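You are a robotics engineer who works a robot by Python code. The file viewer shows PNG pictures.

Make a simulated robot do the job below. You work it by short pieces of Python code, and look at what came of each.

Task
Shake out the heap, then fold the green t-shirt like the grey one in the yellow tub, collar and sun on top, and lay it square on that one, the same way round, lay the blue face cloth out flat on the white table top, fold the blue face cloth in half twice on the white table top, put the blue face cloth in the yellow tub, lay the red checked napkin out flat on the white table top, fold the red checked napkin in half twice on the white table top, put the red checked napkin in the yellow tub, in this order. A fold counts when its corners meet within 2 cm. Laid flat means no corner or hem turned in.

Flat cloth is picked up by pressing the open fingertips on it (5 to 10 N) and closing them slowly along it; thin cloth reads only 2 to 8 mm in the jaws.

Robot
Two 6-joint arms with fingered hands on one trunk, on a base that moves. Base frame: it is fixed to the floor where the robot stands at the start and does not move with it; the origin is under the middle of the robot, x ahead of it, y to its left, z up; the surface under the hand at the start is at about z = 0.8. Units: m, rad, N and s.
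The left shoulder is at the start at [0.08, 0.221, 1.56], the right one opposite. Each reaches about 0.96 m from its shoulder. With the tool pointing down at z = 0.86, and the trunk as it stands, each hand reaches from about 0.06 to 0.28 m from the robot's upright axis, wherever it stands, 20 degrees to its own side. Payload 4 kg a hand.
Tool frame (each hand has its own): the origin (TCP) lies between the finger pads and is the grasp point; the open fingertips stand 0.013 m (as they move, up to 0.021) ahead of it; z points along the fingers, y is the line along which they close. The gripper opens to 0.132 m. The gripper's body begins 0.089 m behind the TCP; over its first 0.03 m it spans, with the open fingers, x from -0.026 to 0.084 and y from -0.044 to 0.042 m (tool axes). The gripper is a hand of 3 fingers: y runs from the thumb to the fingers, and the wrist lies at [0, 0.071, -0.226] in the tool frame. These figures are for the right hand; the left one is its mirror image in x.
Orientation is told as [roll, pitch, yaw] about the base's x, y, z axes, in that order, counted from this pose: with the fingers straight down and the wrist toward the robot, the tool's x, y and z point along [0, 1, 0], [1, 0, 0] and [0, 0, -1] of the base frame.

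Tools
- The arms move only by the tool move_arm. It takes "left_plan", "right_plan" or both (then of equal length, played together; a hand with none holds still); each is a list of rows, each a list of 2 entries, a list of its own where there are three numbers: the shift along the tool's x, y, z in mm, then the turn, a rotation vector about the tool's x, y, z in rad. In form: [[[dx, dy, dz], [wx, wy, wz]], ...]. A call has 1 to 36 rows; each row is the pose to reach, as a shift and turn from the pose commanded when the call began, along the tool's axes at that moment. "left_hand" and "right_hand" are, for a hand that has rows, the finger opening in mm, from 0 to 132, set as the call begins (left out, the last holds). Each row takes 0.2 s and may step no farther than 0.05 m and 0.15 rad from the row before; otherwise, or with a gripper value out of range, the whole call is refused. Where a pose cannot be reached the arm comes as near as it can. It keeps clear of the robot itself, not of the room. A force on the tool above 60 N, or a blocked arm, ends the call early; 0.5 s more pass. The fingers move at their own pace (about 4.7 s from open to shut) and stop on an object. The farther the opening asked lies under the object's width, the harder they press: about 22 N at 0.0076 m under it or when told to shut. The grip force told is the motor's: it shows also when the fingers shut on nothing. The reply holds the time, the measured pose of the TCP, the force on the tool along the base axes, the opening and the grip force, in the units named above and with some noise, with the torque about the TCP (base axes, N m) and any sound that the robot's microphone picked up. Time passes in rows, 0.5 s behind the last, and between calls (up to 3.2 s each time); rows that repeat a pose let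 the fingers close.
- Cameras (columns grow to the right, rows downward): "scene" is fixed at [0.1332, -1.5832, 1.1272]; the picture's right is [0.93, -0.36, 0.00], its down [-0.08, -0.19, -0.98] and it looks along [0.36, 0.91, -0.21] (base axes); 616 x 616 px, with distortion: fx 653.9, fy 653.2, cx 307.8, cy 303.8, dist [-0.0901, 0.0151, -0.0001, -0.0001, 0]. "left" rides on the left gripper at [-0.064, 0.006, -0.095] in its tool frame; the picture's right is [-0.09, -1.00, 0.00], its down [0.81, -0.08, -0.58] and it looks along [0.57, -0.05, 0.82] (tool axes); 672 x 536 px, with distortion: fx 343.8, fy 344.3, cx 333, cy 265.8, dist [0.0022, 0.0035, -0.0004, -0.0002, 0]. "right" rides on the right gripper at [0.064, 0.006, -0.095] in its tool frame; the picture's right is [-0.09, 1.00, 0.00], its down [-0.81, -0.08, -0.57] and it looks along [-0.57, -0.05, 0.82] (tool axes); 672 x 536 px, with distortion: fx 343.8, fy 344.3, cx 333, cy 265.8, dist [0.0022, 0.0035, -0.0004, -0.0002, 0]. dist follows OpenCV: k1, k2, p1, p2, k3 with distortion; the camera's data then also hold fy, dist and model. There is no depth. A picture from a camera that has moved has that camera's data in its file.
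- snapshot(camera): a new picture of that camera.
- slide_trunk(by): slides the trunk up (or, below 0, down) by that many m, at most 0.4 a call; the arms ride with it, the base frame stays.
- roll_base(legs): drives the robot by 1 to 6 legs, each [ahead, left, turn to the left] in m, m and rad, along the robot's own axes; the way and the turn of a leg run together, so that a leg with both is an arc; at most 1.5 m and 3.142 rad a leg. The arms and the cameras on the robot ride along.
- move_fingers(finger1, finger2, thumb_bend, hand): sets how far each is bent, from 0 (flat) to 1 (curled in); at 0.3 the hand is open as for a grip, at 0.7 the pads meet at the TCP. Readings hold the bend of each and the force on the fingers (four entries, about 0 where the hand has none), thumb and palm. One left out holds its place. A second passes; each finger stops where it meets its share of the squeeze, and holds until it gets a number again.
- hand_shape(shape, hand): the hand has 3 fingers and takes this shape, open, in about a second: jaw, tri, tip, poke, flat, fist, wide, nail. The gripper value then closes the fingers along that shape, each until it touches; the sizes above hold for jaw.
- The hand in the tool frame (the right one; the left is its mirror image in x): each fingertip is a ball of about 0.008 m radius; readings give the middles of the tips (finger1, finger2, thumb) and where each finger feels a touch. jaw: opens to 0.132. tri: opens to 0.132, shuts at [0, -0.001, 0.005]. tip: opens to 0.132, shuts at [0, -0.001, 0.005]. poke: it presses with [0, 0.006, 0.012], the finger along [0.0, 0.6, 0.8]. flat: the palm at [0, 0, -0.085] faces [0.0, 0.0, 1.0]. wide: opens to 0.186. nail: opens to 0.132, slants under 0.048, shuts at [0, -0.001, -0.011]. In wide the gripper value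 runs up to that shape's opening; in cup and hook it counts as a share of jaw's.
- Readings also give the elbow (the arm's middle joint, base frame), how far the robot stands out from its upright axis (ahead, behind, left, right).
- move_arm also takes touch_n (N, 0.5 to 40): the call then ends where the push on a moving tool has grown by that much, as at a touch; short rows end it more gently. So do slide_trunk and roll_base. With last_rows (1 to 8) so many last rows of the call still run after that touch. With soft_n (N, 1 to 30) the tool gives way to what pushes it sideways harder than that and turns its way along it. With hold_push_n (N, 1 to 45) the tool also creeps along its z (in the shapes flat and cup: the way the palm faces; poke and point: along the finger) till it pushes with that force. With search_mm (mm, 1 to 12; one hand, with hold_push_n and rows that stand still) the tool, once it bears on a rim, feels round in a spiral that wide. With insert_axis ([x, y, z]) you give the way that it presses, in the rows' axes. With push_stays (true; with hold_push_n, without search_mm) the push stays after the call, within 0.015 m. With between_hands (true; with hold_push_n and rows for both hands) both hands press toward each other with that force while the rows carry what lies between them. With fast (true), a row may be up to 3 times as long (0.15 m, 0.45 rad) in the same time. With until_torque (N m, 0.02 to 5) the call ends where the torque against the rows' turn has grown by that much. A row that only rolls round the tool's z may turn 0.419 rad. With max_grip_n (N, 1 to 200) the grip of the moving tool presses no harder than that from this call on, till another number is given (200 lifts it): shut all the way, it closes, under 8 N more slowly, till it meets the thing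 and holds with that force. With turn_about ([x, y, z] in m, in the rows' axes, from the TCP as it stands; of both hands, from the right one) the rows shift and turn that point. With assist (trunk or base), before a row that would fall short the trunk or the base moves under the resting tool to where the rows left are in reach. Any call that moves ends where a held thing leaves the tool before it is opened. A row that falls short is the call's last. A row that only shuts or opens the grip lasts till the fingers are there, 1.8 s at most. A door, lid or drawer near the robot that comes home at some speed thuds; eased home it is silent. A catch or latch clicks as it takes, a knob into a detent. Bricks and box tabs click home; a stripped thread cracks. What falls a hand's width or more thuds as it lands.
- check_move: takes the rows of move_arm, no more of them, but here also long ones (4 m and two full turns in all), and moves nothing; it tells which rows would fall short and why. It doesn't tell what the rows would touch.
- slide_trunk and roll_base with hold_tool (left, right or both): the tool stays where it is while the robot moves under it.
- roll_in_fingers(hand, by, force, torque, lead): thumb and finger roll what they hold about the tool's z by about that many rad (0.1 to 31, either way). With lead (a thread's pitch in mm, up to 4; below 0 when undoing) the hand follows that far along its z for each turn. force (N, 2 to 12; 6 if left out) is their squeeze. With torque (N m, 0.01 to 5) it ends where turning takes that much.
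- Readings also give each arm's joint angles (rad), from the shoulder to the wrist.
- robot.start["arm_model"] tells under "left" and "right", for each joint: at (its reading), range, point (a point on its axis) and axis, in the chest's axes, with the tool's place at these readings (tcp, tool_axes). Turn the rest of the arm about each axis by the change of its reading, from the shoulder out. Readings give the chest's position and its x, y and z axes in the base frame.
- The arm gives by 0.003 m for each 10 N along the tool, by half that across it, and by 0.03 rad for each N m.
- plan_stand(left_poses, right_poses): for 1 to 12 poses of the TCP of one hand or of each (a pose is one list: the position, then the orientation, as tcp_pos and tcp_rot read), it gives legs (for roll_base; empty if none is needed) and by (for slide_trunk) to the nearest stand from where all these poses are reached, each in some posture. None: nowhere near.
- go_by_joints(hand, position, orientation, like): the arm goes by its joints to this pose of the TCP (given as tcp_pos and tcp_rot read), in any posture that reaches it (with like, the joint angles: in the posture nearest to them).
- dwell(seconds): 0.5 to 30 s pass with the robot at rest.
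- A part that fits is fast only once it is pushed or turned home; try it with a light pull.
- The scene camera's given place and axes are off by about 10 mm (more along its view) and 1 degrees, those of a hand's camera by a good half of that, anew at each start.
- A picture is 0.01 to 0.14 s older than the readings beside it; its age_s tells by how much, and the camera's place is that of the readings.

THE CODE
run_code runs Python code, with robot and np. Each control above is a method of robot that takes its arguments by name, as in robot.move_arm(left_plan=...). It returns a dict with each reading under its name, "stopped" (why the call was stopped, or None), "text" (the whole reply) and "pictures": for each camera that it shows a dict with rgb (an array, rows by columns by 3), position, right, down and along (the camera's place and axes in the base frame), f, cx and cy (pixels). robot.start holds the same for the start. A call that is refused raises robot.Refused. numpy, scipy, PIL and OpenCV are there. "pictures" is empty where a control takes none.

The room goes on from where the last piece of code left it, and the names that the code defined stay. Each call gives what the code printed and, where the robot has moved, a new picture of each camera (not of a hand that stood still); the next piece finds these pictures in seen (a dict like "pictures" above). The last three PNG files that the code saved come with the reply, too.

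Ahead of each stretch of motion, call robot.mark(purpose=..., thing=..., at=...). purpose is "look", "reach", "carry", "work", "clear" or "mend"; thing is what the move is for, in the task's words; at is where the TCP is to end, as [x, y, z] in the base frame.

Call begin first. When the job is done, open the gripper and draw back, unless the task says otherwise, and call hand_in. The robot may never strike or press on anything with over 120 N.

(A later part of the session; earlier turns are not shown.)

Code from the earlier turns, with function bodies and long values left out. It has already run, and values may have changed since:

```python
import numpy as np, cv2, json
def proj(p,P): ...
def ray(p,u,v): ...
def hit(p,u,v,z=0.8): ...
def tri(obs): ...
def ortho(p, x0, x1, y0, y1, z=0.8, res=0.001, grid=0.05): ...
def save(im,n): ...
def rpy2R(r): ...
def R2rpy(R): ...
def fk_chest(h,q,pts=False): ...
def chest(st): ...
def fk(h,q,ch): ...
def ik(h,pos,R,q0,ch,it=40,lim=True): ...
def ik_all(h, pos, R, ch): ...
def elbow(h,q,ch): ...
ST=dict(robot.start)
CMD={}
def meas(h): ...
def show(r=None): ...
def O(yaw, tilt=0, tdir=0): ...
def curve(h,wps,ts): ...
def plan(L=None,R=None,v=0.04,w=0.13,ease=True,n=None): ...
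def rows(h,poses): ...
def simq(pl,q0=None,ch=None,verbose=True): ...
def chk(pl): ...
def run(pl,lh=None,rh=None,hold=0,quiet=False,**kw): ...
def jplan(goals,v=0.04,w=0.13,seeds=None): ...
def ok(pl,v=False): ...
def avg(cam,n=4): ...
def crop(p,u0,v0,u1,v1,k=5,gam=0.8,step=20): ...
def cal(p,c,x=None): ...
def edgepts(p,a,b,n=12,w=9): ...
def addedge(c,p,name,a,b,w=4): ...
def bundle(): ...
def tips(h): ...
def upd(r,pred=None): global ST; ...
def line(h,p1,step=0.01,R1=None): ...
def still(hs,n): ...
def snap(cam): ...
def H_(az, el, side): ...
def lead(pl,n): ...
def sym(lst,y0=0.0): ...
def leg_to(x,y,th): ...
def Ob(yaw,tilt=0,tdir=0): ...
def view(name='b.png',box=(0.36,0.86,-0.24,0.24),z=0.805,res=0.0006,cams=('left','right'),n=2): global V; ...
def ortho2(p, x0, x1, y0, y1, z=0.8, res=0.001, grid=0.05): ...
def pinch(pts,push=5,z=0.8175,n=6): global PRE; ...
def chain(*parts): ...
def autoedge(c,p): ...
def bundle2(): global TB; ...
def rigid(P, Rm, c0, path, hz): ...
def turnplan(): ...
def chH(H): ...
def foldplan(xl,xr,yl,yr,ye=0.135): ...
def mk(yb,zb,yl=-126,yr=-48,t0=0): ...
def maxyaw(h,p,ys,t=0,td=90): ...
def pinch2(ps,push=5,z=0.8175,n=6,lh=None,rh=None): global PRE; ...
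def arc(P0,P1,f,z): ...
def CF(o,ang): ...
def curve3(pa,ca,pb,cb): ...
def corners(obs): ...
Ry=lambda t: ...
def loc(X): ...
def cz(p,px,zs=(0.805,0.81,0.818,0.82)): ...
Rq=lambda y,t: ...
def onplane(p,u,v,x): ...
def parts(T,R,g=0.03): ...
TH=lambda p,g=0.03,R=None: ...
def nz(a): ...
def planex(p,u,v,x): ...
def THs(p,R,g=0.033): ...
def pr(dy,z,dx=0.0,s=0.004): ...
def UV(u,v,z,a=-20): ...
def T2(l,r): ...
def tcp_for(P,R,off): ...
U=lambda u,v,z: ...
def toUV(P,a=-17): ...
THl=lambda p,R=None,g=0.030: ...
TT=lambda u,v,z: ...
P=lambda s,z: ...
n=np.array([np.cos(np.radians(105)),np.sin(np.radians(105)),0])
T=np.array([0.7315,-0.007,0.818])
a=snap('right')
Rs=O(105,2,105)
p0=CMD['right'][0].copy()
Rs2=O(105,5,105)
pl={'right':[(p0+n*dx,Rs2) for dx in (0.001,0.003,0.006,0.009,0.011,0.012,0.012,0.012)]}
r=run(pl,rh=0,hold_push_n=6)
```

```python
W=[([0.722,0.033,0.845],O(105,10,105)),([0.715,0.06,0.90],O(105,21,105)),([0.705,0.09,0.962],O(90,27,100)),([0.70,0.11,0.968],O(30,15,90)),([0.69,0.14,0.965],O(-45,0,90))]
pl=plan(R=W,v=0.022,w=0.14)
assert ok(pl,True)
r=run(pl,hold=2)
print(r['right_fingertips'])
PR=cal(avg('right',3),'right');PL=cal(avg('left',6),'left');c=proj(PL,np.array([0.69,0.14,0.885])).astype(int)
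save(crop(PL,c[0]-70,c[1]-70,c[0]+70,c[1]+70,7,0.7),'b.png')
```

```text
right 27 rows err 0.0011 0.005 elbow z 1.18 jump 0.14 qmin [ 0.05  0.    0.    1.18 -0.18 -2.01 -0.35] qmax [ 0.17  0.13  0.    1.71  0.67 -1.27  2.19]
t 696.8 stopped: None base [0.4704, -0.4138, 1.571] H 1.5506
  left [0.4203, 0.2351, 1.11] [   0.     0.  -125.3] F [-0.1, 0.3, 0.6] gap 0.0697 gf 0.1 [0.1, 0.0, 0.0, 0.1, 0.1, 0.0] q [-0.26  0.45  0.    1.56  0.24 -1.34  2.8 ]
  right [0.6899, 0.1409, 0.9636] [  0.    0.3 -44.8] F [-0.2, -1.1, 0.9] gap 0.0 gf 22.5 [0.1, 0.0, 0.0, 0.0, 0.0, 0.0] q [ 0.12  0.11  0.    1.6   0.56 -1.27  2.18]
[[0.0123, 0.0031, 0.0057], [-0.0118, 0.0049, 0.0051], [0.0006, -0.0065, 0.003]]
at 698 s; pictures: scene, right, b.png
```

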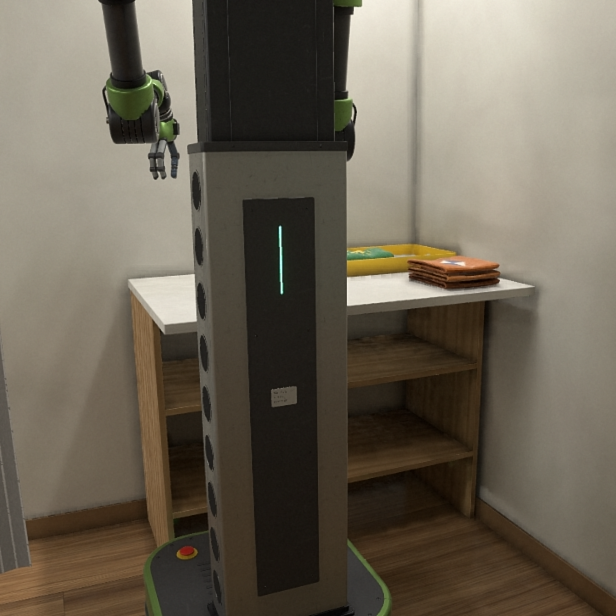

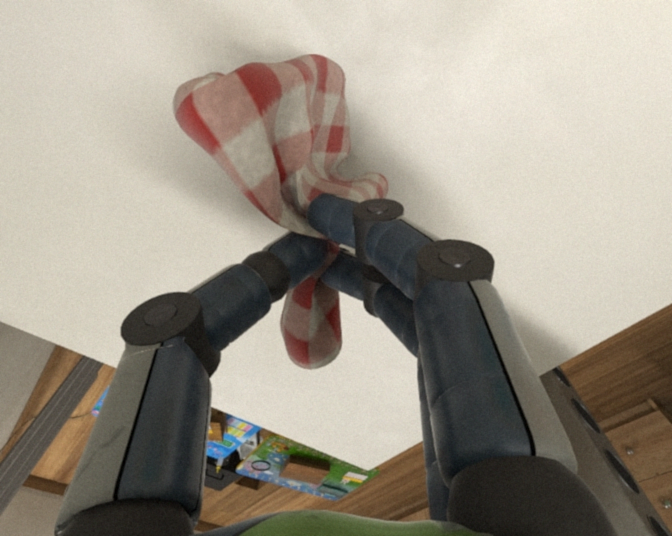

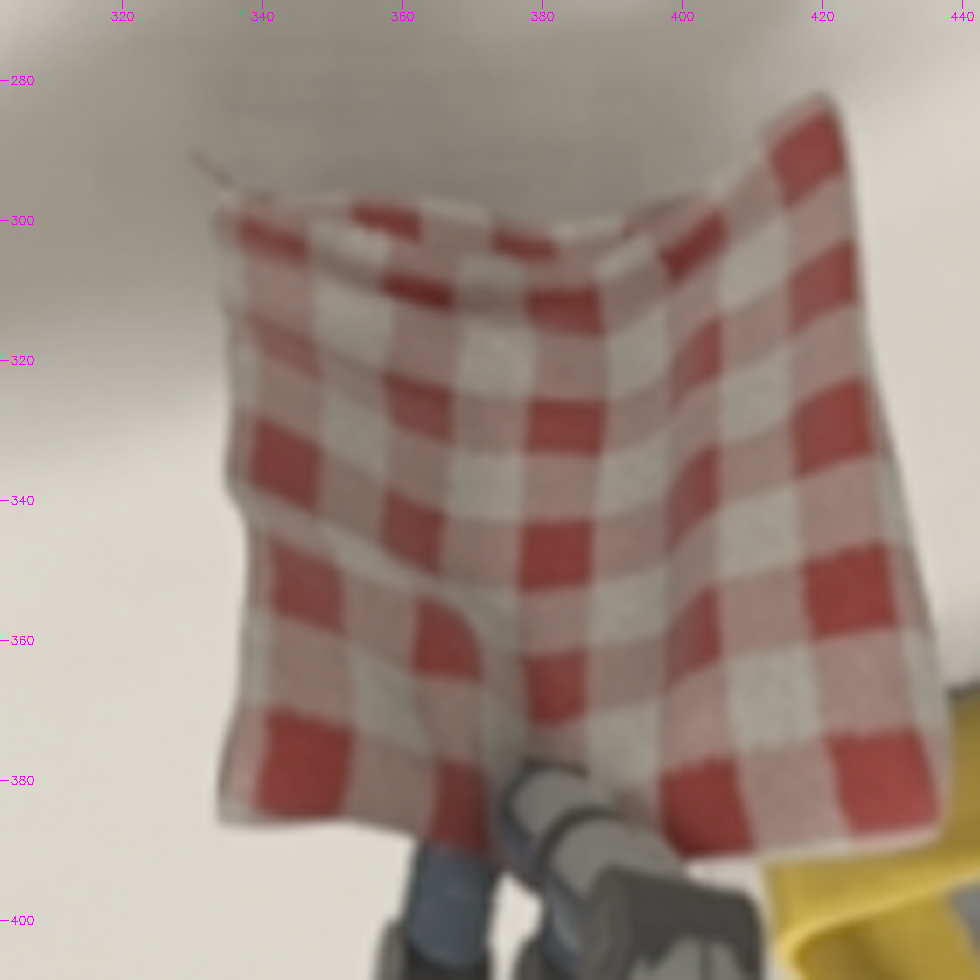

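```python
az=np.radians(-80);d=np.array([np.cos(az),np.sin(az),0]);S0=np.array([0.70,0.195,0])
P=lambda s,z:S0+d*s+np.array([0,0,z])
W=[(P(0.0,0.948),O(-68,4,100)),(P(0.05,0.927),O(-75,10,100)),(P(0.095,0.90),O(-77,14,100)),(P(0.135,0.865),O(-77,14,100)),(P(0.16,0.826),O(-77,12,100))]
robot.mark(purpose='mend',thing='red checked napkin',at=list(map(float,W[-1][0])))
pl=chain(lambda:plan(R=W[:1],v=0.02,w=0.1),lambda:plan(R=W[1:],v=0.018,w=0.08))
assert ok(pl,True)
r=run(pl)
PR=cal(avg('right',3),'right');PL=cal(avg('left',6),'left');c=proj(PL,np.array([0.715,0.09,0.815])).astype(int)
save(crop(PL,c[0]-70,c[1]-60,c[0]+70,c[1]+60,7,0.7),'b.png')
```

```text
right 20 rows err 0.0001 0.000 elbow z 1.17 jump 0.09 qmin [ 0.09 -0.23  0.    1.44  0.38 -1.24  2.15] qmax [ 0.23  0.18  0.    1.62  0.76 -0.52  2.59]
t 702.5 stopped: None base [0.4704, -0.4138, 1.571] H 1.5506
  left [0.4203, 0.2351, 1.1101] [   0.     0.  -125.3] F [-0.1, 0.2, 0.8] gap 0.0697 gf 0.1 [0.1, 0.0, 0.0, 0.0, 0.0, 0.0] q [-0.26  0.45  0.    1.55  0.24 -1.34  2.8 ]
  right [0.7275, 0.0362, 0.8263] [  0.6  11.7 -77. ] F [-0.2, -0.9, 1.3] gap 0.0 gf 22.0 [0.0, 0.0, 0.0, 0.0, 0.0, 0.1] q [ 0.24 -0.24  0.    1.49  0.76 -0.52  2.15]
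at 703 s; pictures: scene, right, b.png
```

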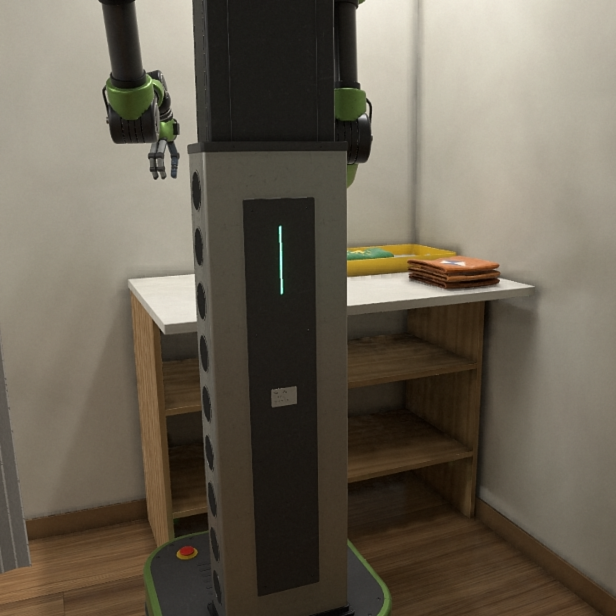

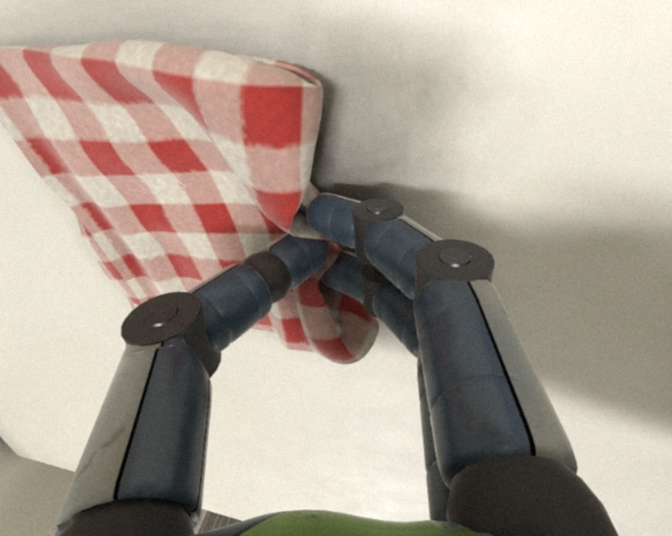

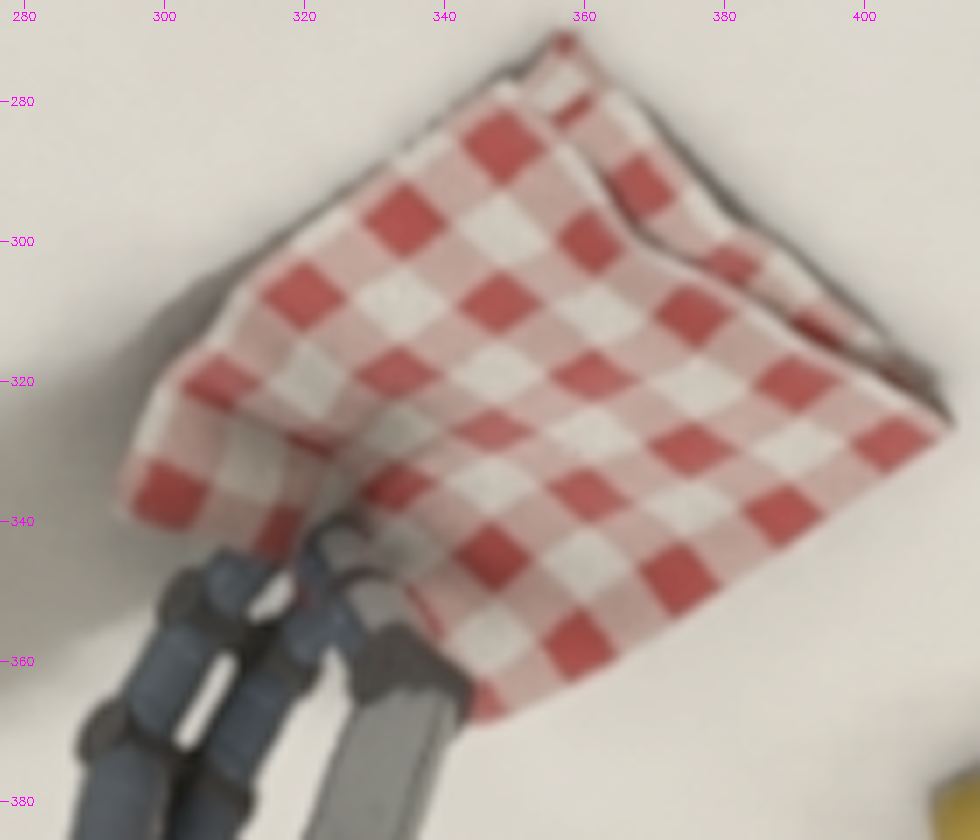

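```python
p0,Rr=CMD['right']
robot.mark(purpose='clear',thing='red checked napkin',at=[0.70,0.12,0.90])
pl={'right':[(p0+d*s+np.array([0,0,dz]),Rr) for s,dz in ((0.002,0),(0.006,0),(0.010,0.001),(0.014,0.001),(0.018,0.002),(0.02,0.002))]}
assert ok(pl)
r=run(pl,rh=44,quiet=True);print(r['stopped'])
p1=CMD['right'][0]
pl=plan(R=[(p1+d*0.004+np.array([0,0,0.016]),O(-77,8,100)),([0.725,0.035,0.885],O(-75,3,100)),([0.70,0.115,0.905],O(-70,0,100))],v=0.025)
assert ok(pl)
run(pl,rh=90)
view(box=(0.58,0.86,-0.05,0.23),z=0.81,res=0.0005)
```

```text
None
t 706.6 stopped: None base [0.4704, -0.4138, 1.571] H 1.5506
  left [0.4203, 0.2349, 1.1101] [   0.     0.  -125.3] F [-0.4, 0.1, 0.7] gap 0.0697 gf 0.1 [0.1, 0.0, 0.1, 0.0, 0.1, 0.0] q [-0.26  0.45  0.    1.56  0.24 -1.34  2.8 ]
  right [0.7002, 0.1154, 0.905] [  0.1  -0.1 -70.3] F [0.2, -0.8, 1.6] gap 0.0902 gf 0.1 [0.0, 0.1, 0.0, 0.0, 0.0, 0.1] q [ 0.09 -0.    0.    1.56  0.34 -0.93  2.59]
at 707 s; pictures: scene, right, b.png
```

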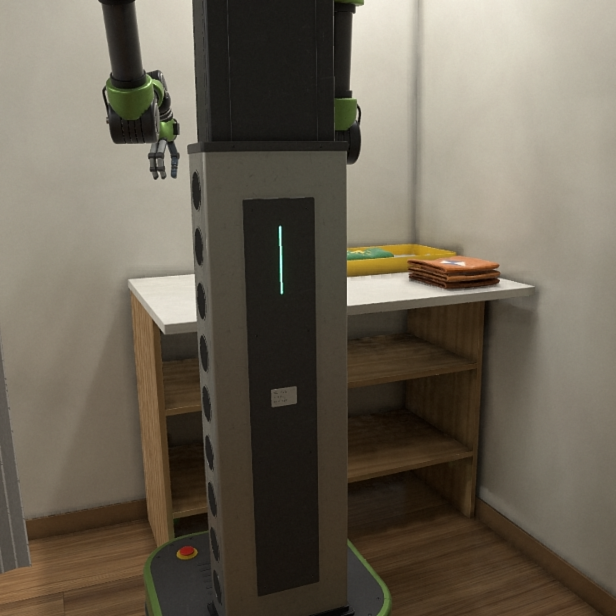

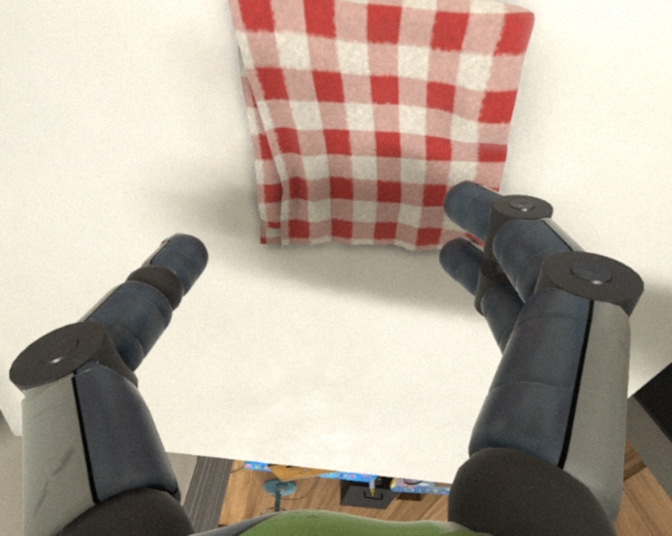

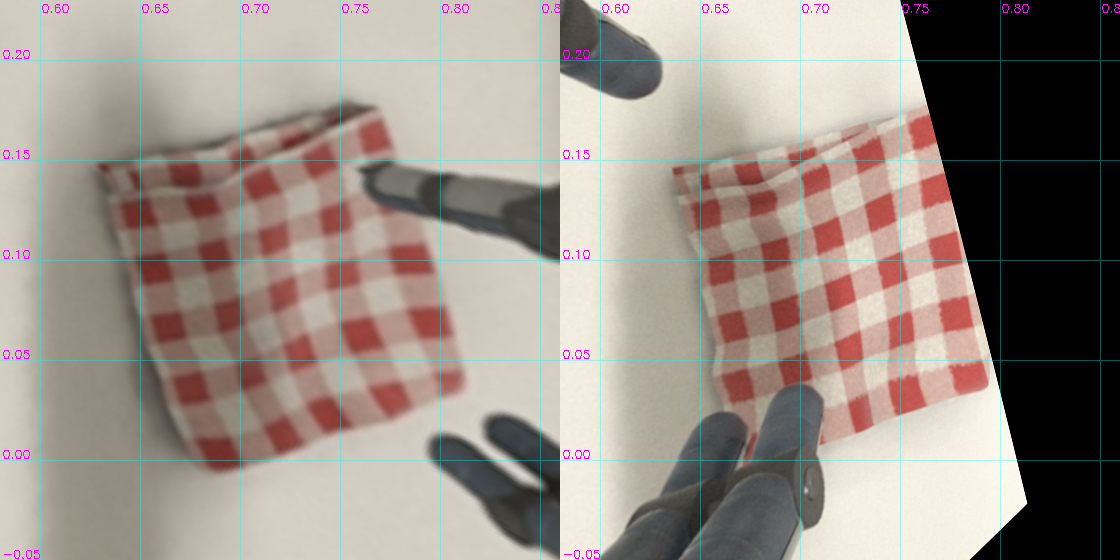

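```python
PR=cal(avg('right',12),'right');PL=cal(avg('left',14),'left')
save(crop(PR,245,195,335,260,10,0.8),'a.png');save(crop(PL,320,260,425,335,10,0.6),'b.png')
```

```text
at 707 s; pictures: a.png, b.png
```

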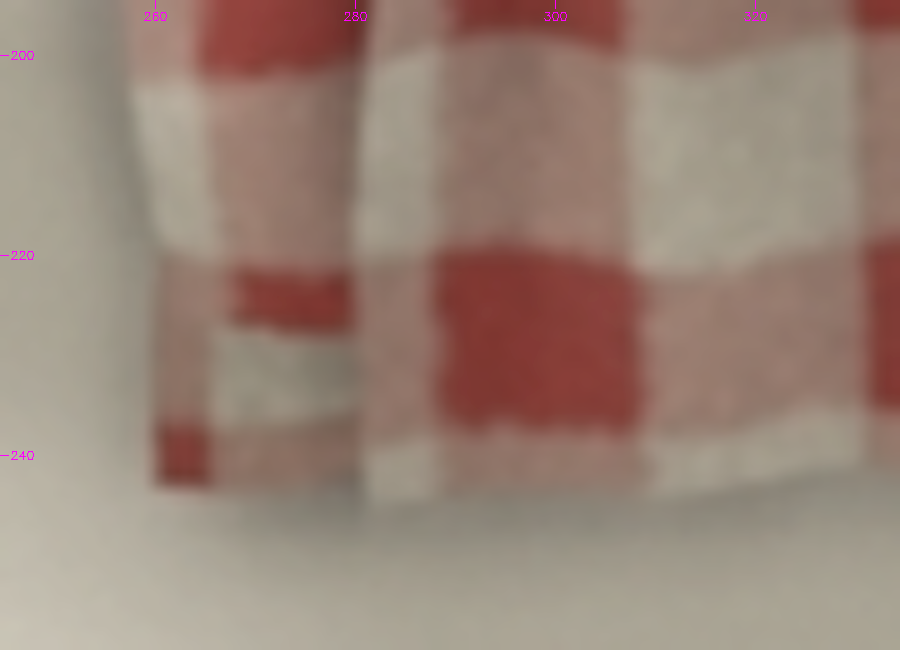

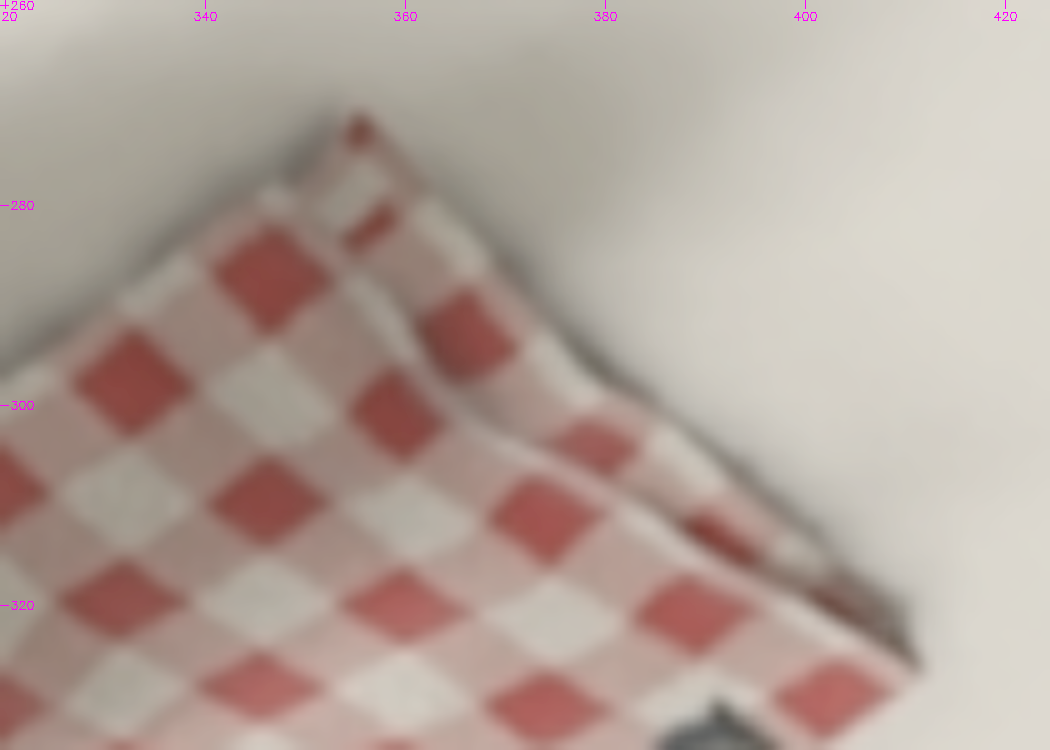

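```python
c4=T2((346.5,277.5),(281,244.5));c2=T2((355.5,270.5),(260,243.5));c3=T2((360.5,278),(261,226))
print(c4,c3,c2)
C=[c4[0],c3[0],c2[0]]
print(np.round([[np.linalg.norm(p-q)*1000 for p in C] for q in C],1))
C=[hit(PR,281,244.5,0.810),hit(PR,261,226,0.807),hit(PR,260,243.5,0.805)]
print(np.round([[np.linalg.norm(p-q)*1000 for p in C] for q in C],1))
print(hit(PL,411,327,0.812),hit(PL,410,320,0.803))
```

```text
(array([0.6357, 0.1312, 0.8063]), np.float64(1.8)) (array([0.6466, 0.1474, 0.8055]), np.float64(0.6)) (array([0.632 , 0.1466, 0.8044]), np.float64(0.2))
[[ 0.  19.5 16. ]
 [19.5  0.  14.7]
 [16.  14.7  0. ]]
[[ 0.  18.2 16.4]
 [18.2  0.  15.3]
 [16.4 15.3  0. ]]
[0.76637057 0.17568879 0.812     ] [0.76037747 0.17806877 0.803     ]
at 707 s; pictures: none, as the robot has not moved
```

```python
save(crop(PR,225,0,545,260,3,0.9),'a.png');save(crop(PL,280,260,425,380,7,0.7),'b.png')
```

```text
at 707 s; pictures: a.png, b.png
```

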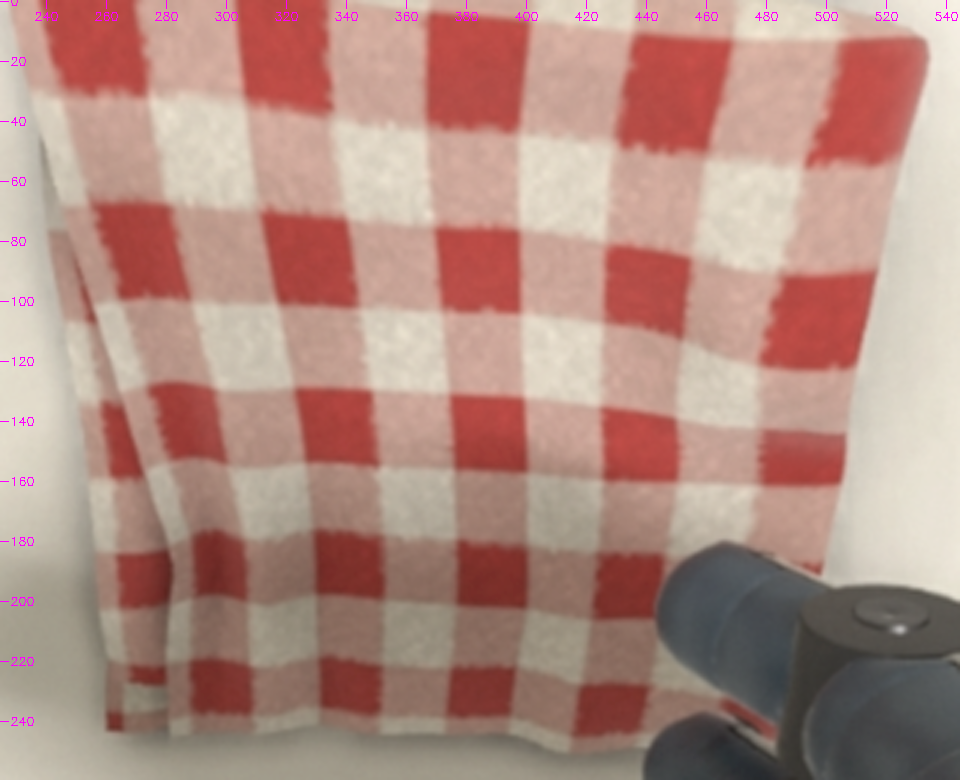

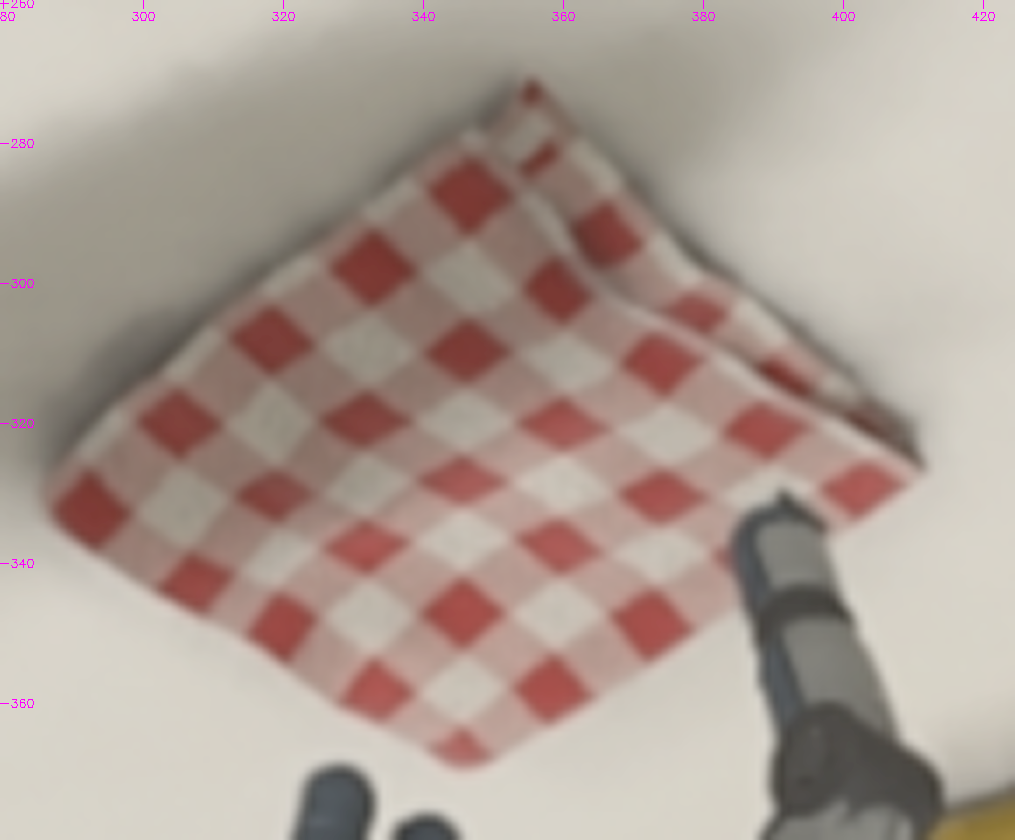

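```python
ch=chest(ST)
def tubpath(x=1.18,y0=0.335,yaw=-90,zs=0.83):
    return [([x,y0,zs+0.150],O(yaw,2,90)),([x,y0-0.05,zs+0.127],O(yaw,8,90)),([x,y0-0.095,zs+0.10],O(yaw,10,90)),([x,y0-0.13,zs+0.065],O(yaw,10,90)),([x,y0-0.155,zs+0.024],O(yaw,8,90))]
for bx in (0.80,0.86,0.92):
  for by in (-0.414,-0.395):
    ch2=(ch[0]+np.array([bx-0.4704,by+0.4138,0]),ch[1]);q=np.array(ST['right_joint angles']);o=[]
    for p,Rm in tubpath():
        q,ep,er=ik('right',np.array(p),Rm,q,ch2,it=150);o.append((round(ep*1000,1),round(er,3),round(q[3],2),round(q[6],2)))
    print(bx,by,o)
print(parts(np.array([1.18,0.18,0.854]),O(-90,8,90),0.0),parts(np.array([1.18,0.165,0.856]),O(-90,8,90),0.04))
for px in [(507,160),(512,110),(533,15),(498,190)]: print(px,hit(PR,*px,0.810).round(4))
print(T2((318,353),(507,158)))
```

```text
0.8 -0.414 [(np.float64(0.1), np.float64(0.0), np.float64(0.66), np.float64(2.73)), (np.float64(0.0), np.float64(0.0), np.float64(1.03), np.float64(2.68)), (np.float64(0.1), np.float64(0.0), np.float64(1.17), np.float64(2.6)), (np.float64(0.0), np.float64(0.0), np.float64(1.17), np.float64(2.52)), (np.float64(0.0), np.float64(0.0), np.float64(1.08), np.float64(2.43))]
0.8 -0.395 [(np.float64(0.0), np.float64(0.0), np.float64(0.83), np.float64(2.75)), (np.float64(0.0), np.float64(0.0), np.float64(1.13), np.float64(2.68)), (np.float64(0.1), np.float64(0.0), np.float64(1.25), np.float64(2.6)), (np.float64(0.0), np.float64(0.0), np.float64(1.25), np.float64(2.51)), (np.float64(0.0), np.float64(0.0), np.float64(1.15), np.float64(2.43))]
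0.86 -0.414 [(np.float64(0.0), np.float64(0.0), np.float64(0.78), np.float64(2.89)), (np.float64(0.0), np.float64(0.0), np.float64(1.11), np.float64(2.85)), (np.float64(0.1), np.float64(0.0), np.float64(1.24), np.float64(2.8)), (np.float64(0.0), np.float64(0.0), np.float64(1.24), np.float64(2.73)), (np.float64(0.0), np.float64(0.0), np.float64(1.15), np.float64(2.67))]
0.86 -0.395 [(np.float64(0.0), np.float64(0.0), np.float64(0.92), np.float64(2.9)), (np.float64(0.0), np.float64(0.0), np.float64(1.2), np.float64(2.85)), (np.float64(0.1), np.float64(0.0), np.float64(1.31), np.float64(2.79)), (np.float64(0.0), np.float64(0.0), np.float64(1.31), np.float64(2.72)), (np.float64(0.0), np.float64(0.0), np.float64(1.22), np.float64(2.66))]
0.92 -0.414 [(np.float64(3.8), np.float64(0.042), np.float64(0.84), np.float64(3.0)), (np.float64(2.0), np.float64(0.022), np.float64(1.15), np.float64(3.0)), (np.float64(0.1), np.float64(0.0), np.float64(1.28), np.float64(3.0)), (np.float64(0.0), np.float64(0.0), np.float64(1.28), np.float64(2.97)), (np.float64(0.0), np.float64(0.0), np.float64(1.19), np.float64(2.95))]
0.92 -0.395 [(np.float64(4.0), np.float64(0.044), np.float64(0.97), np.float64(3.0)), (np.float64(2.0), np.float64(0.022), np.float64(1.24), np.float64(3.0)), (np.float64(0.1), np.float64(0.0), np.float64(1.35), np.float64(3.0)), (np.float64(0.0), np.float64(0.0), np.float64(1.35), np.float64(2.97)), (np.float64(0.0), np.float64(0.0), np.float64(1.26), np.float64(2.94))]
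{'thumb': array([1.18 , 0.189, 0.851]), 'f1': array([1.192, 0.173, 0.848]), 'f2': array([1.168, 0.173, 0.848]), 'tknuck': array([1.18 , 0.218, 0.908]), 'cam': array([1.264, 0.16 , 0.952]), 'wrist': array([1.18 , 0.078, 1.068])} {'thumb': array([1.18 , 0.194, 0.856]), 'f1': array([1.192, 0.138, 0.847]), 'f2': array([1.168, 0.138, 0.847]), 'tknuck': array([1.18 , 0.216, 0.912]), 'cam': array([1.264, 0.145, 0.954]), 'wrist': array([1.18 , 0.063, 1.07 ])}
(507, 160) [0.7286 0.0126 0.81  ]
(512, 110) [0.7537 0.0243 0.81  ]
(533, 15) [0.7932 0.0371 0.81  ]
(498, 190) [0.7105 0.0081 0.81  ]
(array([0.7332, 0.0253, 0.8287]), np.float64(2.5))
at 707 s; pictures: none, as the robot has not moved
```

```python
n=np.array([np.cos(np.radians(107)),np.sin(np.radians(107)),0])
T=np.array([0.731,0.0315,0.8165]);Rs=O(-73,2,107)
robot.mark(purpose='reach',thing='red checked napkin',at=list(map(float,T)))
pl=plan(R=[(T-n*0.004+np.array([0,0,0.05]),Rs),(T-n*0.009+np.array([0,0,0.02]),Rs),(T,Rs)],v=0.016)
assert ok(pl,True)
run(pl,rh=34,quiet=True)
run(still(['right'],3),hold_push_n=6)
```

```text
right 12 rows err 0.0001 0.000 elbow z 1.17 jump 0.06 qmin [ 0.09 -0.21  0.    1.43  0.34 -0.93  2.31] qmax [ 0.23 -0.    0.    1.66  0.54 -0.69  2.59]
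t 710.6 stopped: None base [0.4704, -0.4138, 1.571] H 1.5507
  left [0.4202, 0.2348, 1.1101] [   0.     0.  -125.3] F [-0.1, 0.2, 0.6] gap 0.0697 gf 0.1 [0.0, 0.1, 0.1, 0.1, 0.0, 0.0] q [-0.26  0.45  0.    1.55  0.24 -1.34  2.8 ]
  right [0.731, 0.0312, 0.8152] [  0.2   1.9 -72.9] F [0.0, -1.9, 4.9] gap 0.0342 gf 0.0 [0.4, 2.1, 0.1, 0.0, 0.1, 0.1] q [ 0.22 -0.16  0.    1.44  0.55 -0.69  2.3 ]
at 711 s; pictures: scene, right
```

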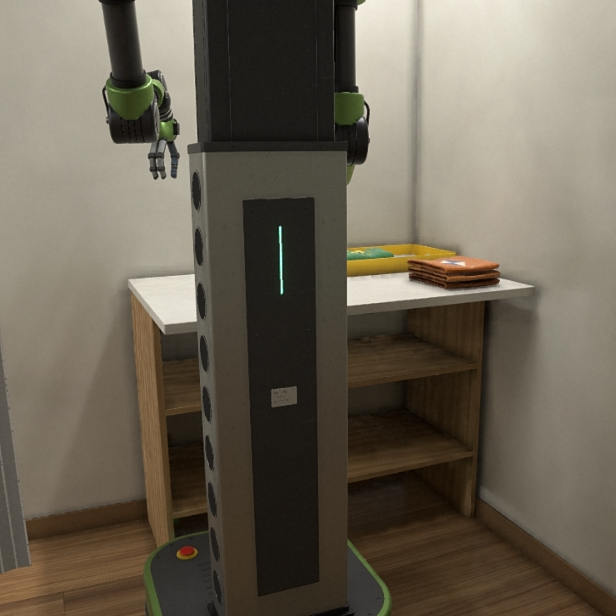

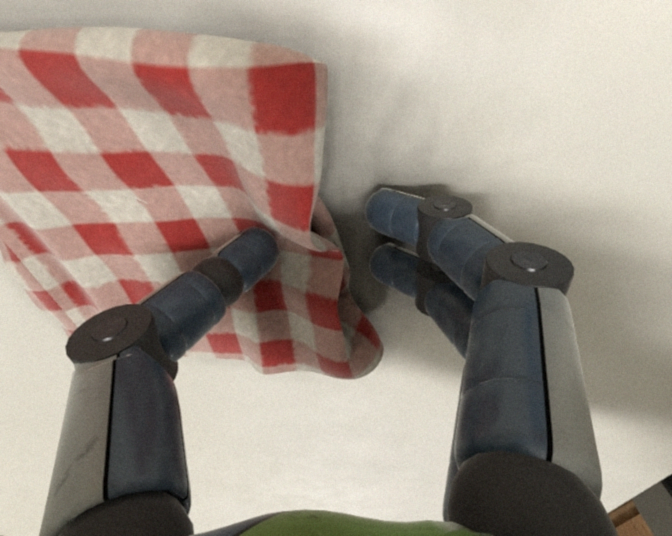

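```python
p0=CMD['right'][0].copy()
Rs2=O(-73,1,107)
pl={'right':[(p0+n*dx,Rs2) for dx in (0.001,0.004,0.007,0.010,0.013,0.015,0.016,0.016,0.016)]}
r=run(pl,rh=0,hold_push_n=6)
print(r['right_fingertips'])
PL=cal(avg('left',6),'left');c=proj(PL,np.array([0.715,0.09,0.815])).astype(int)
save(crop(PL,c[0]-70,c[1]-60,c[0]+70,c[1]+60,7,0.7),'b.png')
```

```text
t 713.0 stopped: None base [0.4704, -0.4138, 1.571] H 1.5506
  left [0.4202, 0.2351, 1.1101] [   0.     0.  -125.3] F [0.0, 0.1, 0.5] gap 0.0697 gf 0.1 [0.0, 0.1, 0.1, 0.0, 0.1, 0.0] q [-0.26  0.45  0.    1.55  0.24 -1.34  2.8 ]
  right [0.7265, 0.0472, 0.8159] [ -0.4   1.4 -72.9] F [-0.1, -1.8, 4.4] gap 0.0 gf 21.9 [0.0, 0.1, 0.0, 0.1, 0.0, 0.1] q [ 0.2  -0.12  0.    1.4   0.52 -0.69  2.35]
[[0.0129, 0.0065, 0.0059], [-0.0116, 0.0076, 0.0055], [0.0008, -0.009, 0.004]]
at 714 s; pictures: scene, right, b.png
```

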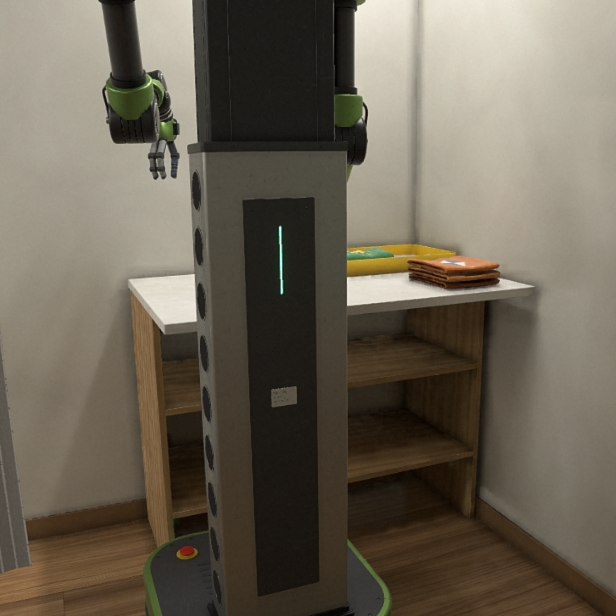

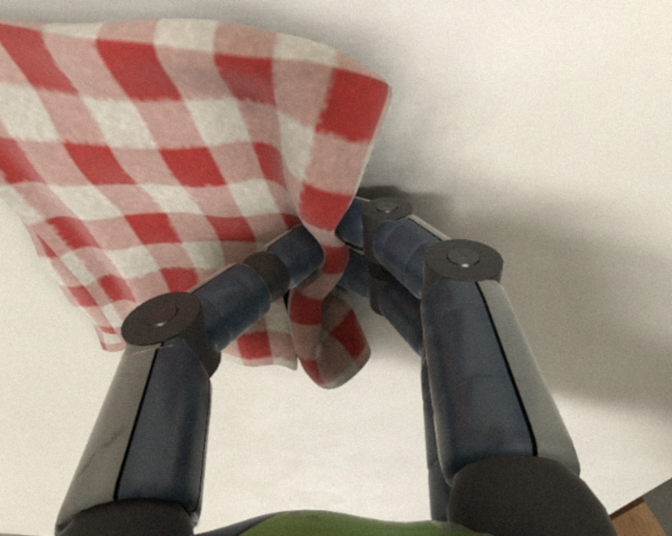

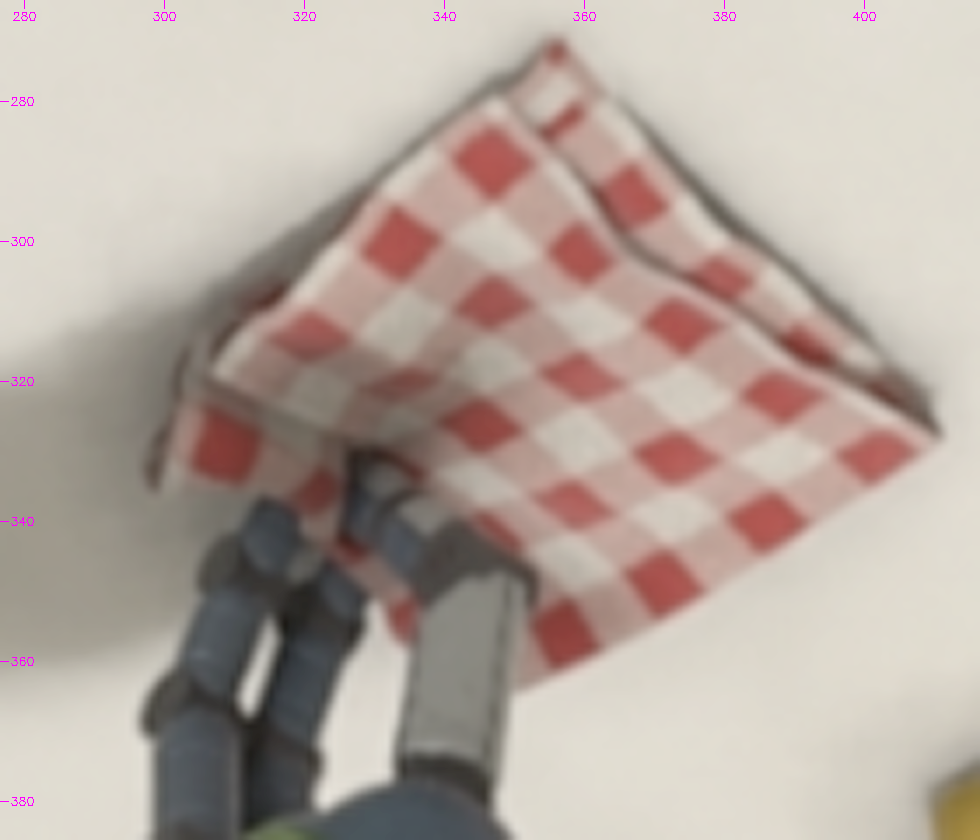

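```python
robot.mark(purpose='carry',thing='red checked napkin',at=[1.18,0.18,0.855])
W=[([0.725,0.053,0.84],Rs2),([0.715,0.09,0.90],O(-73,2,107)),([0.715,0.135,0.965],O(-76,1,100)),([0.77,0.23,1.03],O(-82,0,90)),([0.82,0.30,1.03],O(-88,1,90))]
pl=plan(R=W,v=0.026,w=0.1)
assert ok(pl,True)
r=run(pl)
print(r['right_fingertips'])
PL=cal(avg('left',6),'left');c=proj(PL,np.array([0.82,0.30,0.96])).astype(int);print(c)
save(PL['rgb'],'b.png')
```

```text
right 17 rows err 0.0000 0.000 elbow z 1.17 jump 0.10 qmin [ 0.11 -0.12  0.    1.13  0.21 -1.16  2.38] qmax [ 0.23  0.56  0.    1.67  0.49 -0.72  2.82]
t 717.9 stopped: None base [0.4704, -0.4138, 1.571] H 1.5506
  left [0.4206, 0.235, 1.11] [ 0.000e+00 -1.000e-01 -1.253e+02] F [-0.1, -0.1, 0.5] gap 0.0697 gf 0.0 [0.0, 0.0, 0.0, 0.1, 0.0, 0.0] q [-0.26  0.44  0.    1.56  0.24 -1.34  2.8 ]
  right [0.8196, 0.3004, 1.0277] [  0.4   0.5 -87.9] F [-0.7, -1.4, 1.0] gap 0.0 gf 21.6 [0.0, 0.0, 0.0, 0.1, 0.0, 0.0] q [ 0.23  0.54  0.    1.16  0.2  -1.01  2.83]
[[0.0129, 0.0065, 0.0059], [-0.0116, 0.0072, 0.0064], [-0.0003, -0.0064, 0.0034]]
[547 409]
at 718 s; pictures: scene, right, b.png
```

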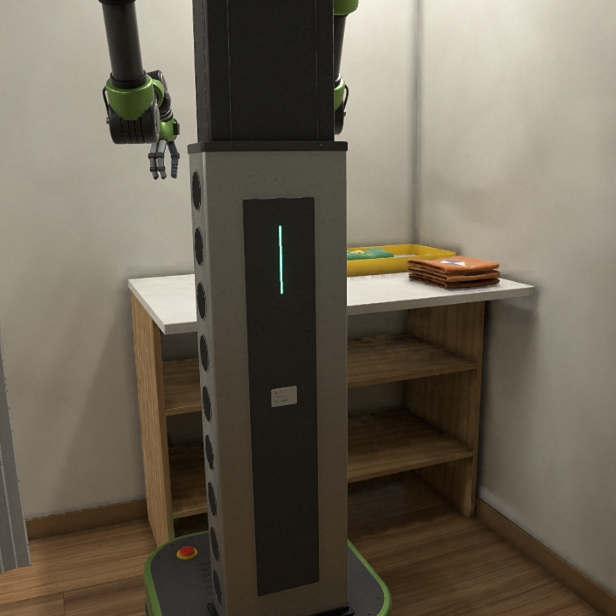

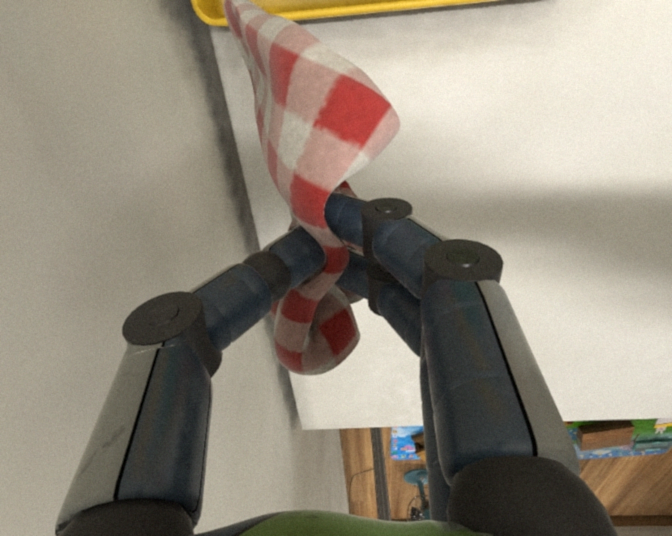

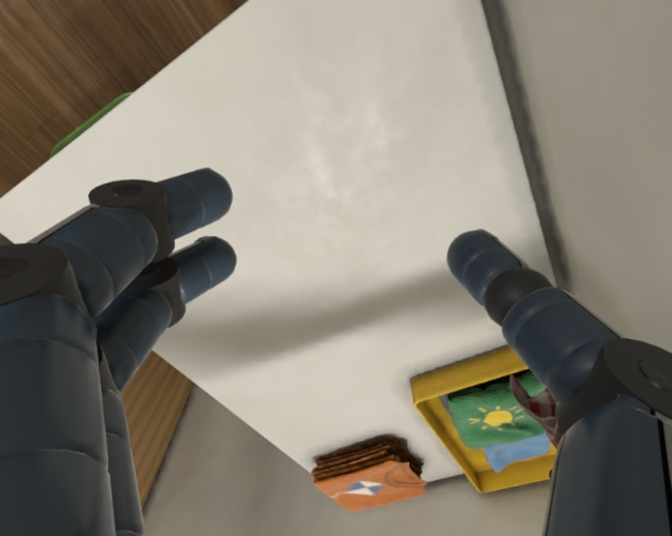

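```python
r=robot.roll_base(legs=[leg_to(0.825,-0.414,90)]);upd(r);show()
PR=cal(avg('right',3),'right');PL=cal(avg('left',6),'left')
save(crop(PL,400,300,600,480,5,0.8),'b.png')
```

```text
t 721.0 stopped: None base [0.8206, -0.4089, 1.565] H 1.5506
  left [0.7785, 0.2345, 1.1102] [-1.000e-01 -1.000e-01 -1.254e+02] F [-0.4, 0.0, 1.0] gap 0.0697 gf 0.0 [0.0, 0.1, 0.0, 0.0, 0.1, 0.0] q [-0.26  0.44  0.    1.56  0.24 -1.34  2.8 ]
  right [1.1774, 0.2985, 1.0276] [  0.1   0.7 -88. ] F [-0.1, -0.3, 0.6] gap 0.0 gf 22.2 [0.0, 0.1, 0.0, 0.0, 0.1, 0.1] q [ 0.23  0.54  0.    1.16  0.2  -1.01  2.83]
at 721 s; pictures: scene, right, left, b.png
```

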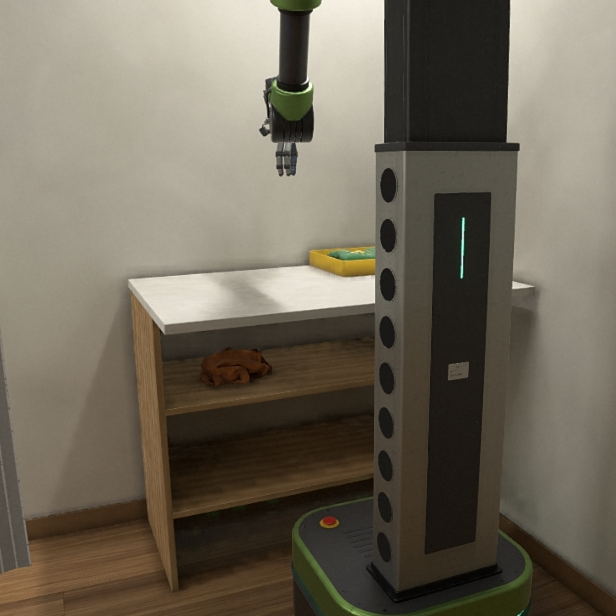

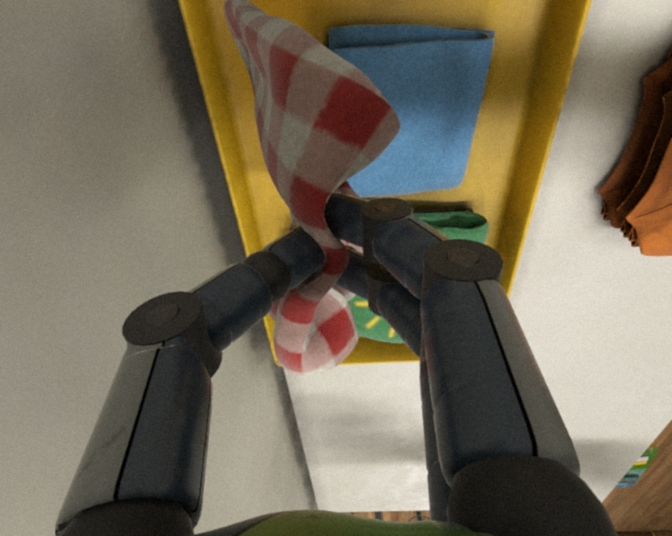

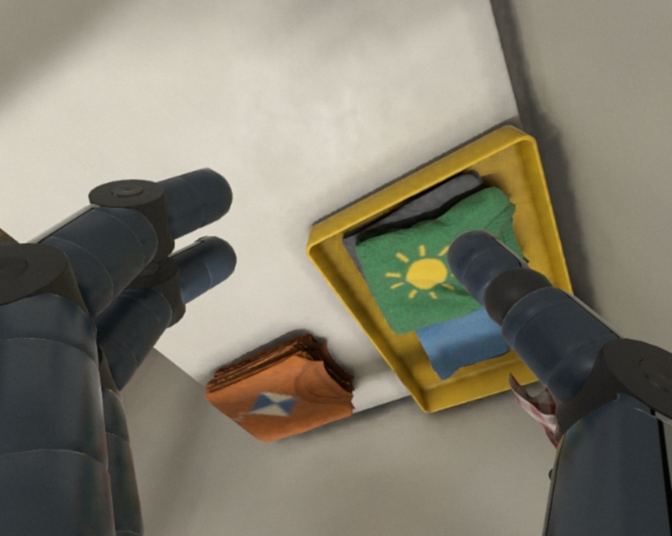

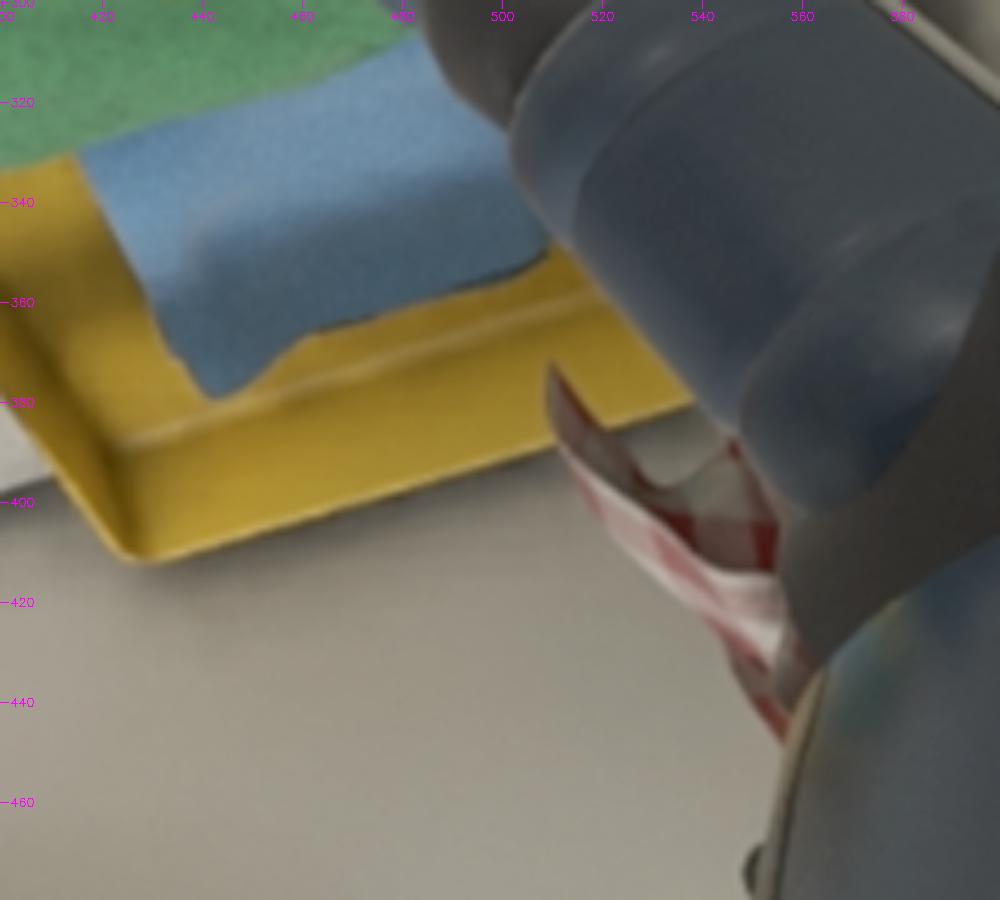

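```python
PR=cal(avg('right',6),'right')
save(crop(PR,210,0,520,390,3,0.7),'a.png')
print(T2((509,373),(358,302)))
for px in [(509,373),(546,388)]:
    d0=hit(PL,*px,0.9)-np.array(PL['position'])
    for x in (1.10,1.115,1.13): 
        P_=np.array(PL['position'])+d0*(x-PL['position'][0])/d0[0];print(px,P_.round(3),proj(PR,P_).round(0),np.linalg.norm(P_-CMD['right'][0]).round(3))
for n_,px,z in [('fc',(494,31),0.83),('fc',(329,27),0.812),('fc',(329,48),0.822),('fc',(461,187),0.82),('fc',(352,197),0.82),('shirt',(487,216),0.86),('farrim',(238,250),0.853),('farrim',(180,5),0.853),('nearrim',(590,5),0.853),('nearrim',(516,280),0.853),('tube end',(226,3),0.91)]: print(n_,hit(PR,*px,z).round(3))
print(T2((443,379),(494,31)))
```

```text
(array([1.0897, 0.2789, 0.9578]), np.float64(8.3))
(509, 373) [1.1   0.275 0.951] [371. 283.] 0.111
(509, 373) [1.115 0.275 0.941] [369. 256.] 0.109
(509, 373) [1.13  0.276 0.931] [367. 230.] 0.11
(546, 388) [1.1   0.301 0.979] [331. 313.] 0.091
(546, 388) [1.115 0.302 0.97 ] [327. 285.] 0.085
(546, 388) [1.13  0.304 0.962] [323. 256.] 0.081
fc [1.233 0.176 0.83 ]
fc [1.242 0.296 0.812]
fc [1.229 0.296 0.822]
fc [1.11  0.178 0.82 ]
fc [1.105 0.282 0.82 ]
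shirt [1.098 0.165 0.86 ]
farrim [1.071 0.395 0.853]
farrim [1.26  0.391 0.853]
nearrim [1.243 0.126 0.853]
nearrim [1.02  0.119 0.853]
tube end [1.256 0.347 0.91 ]
(array([1.2327, 0.1807, 0.8396]), np.float64(2.2))
at 721 s; pictures: a.png
```

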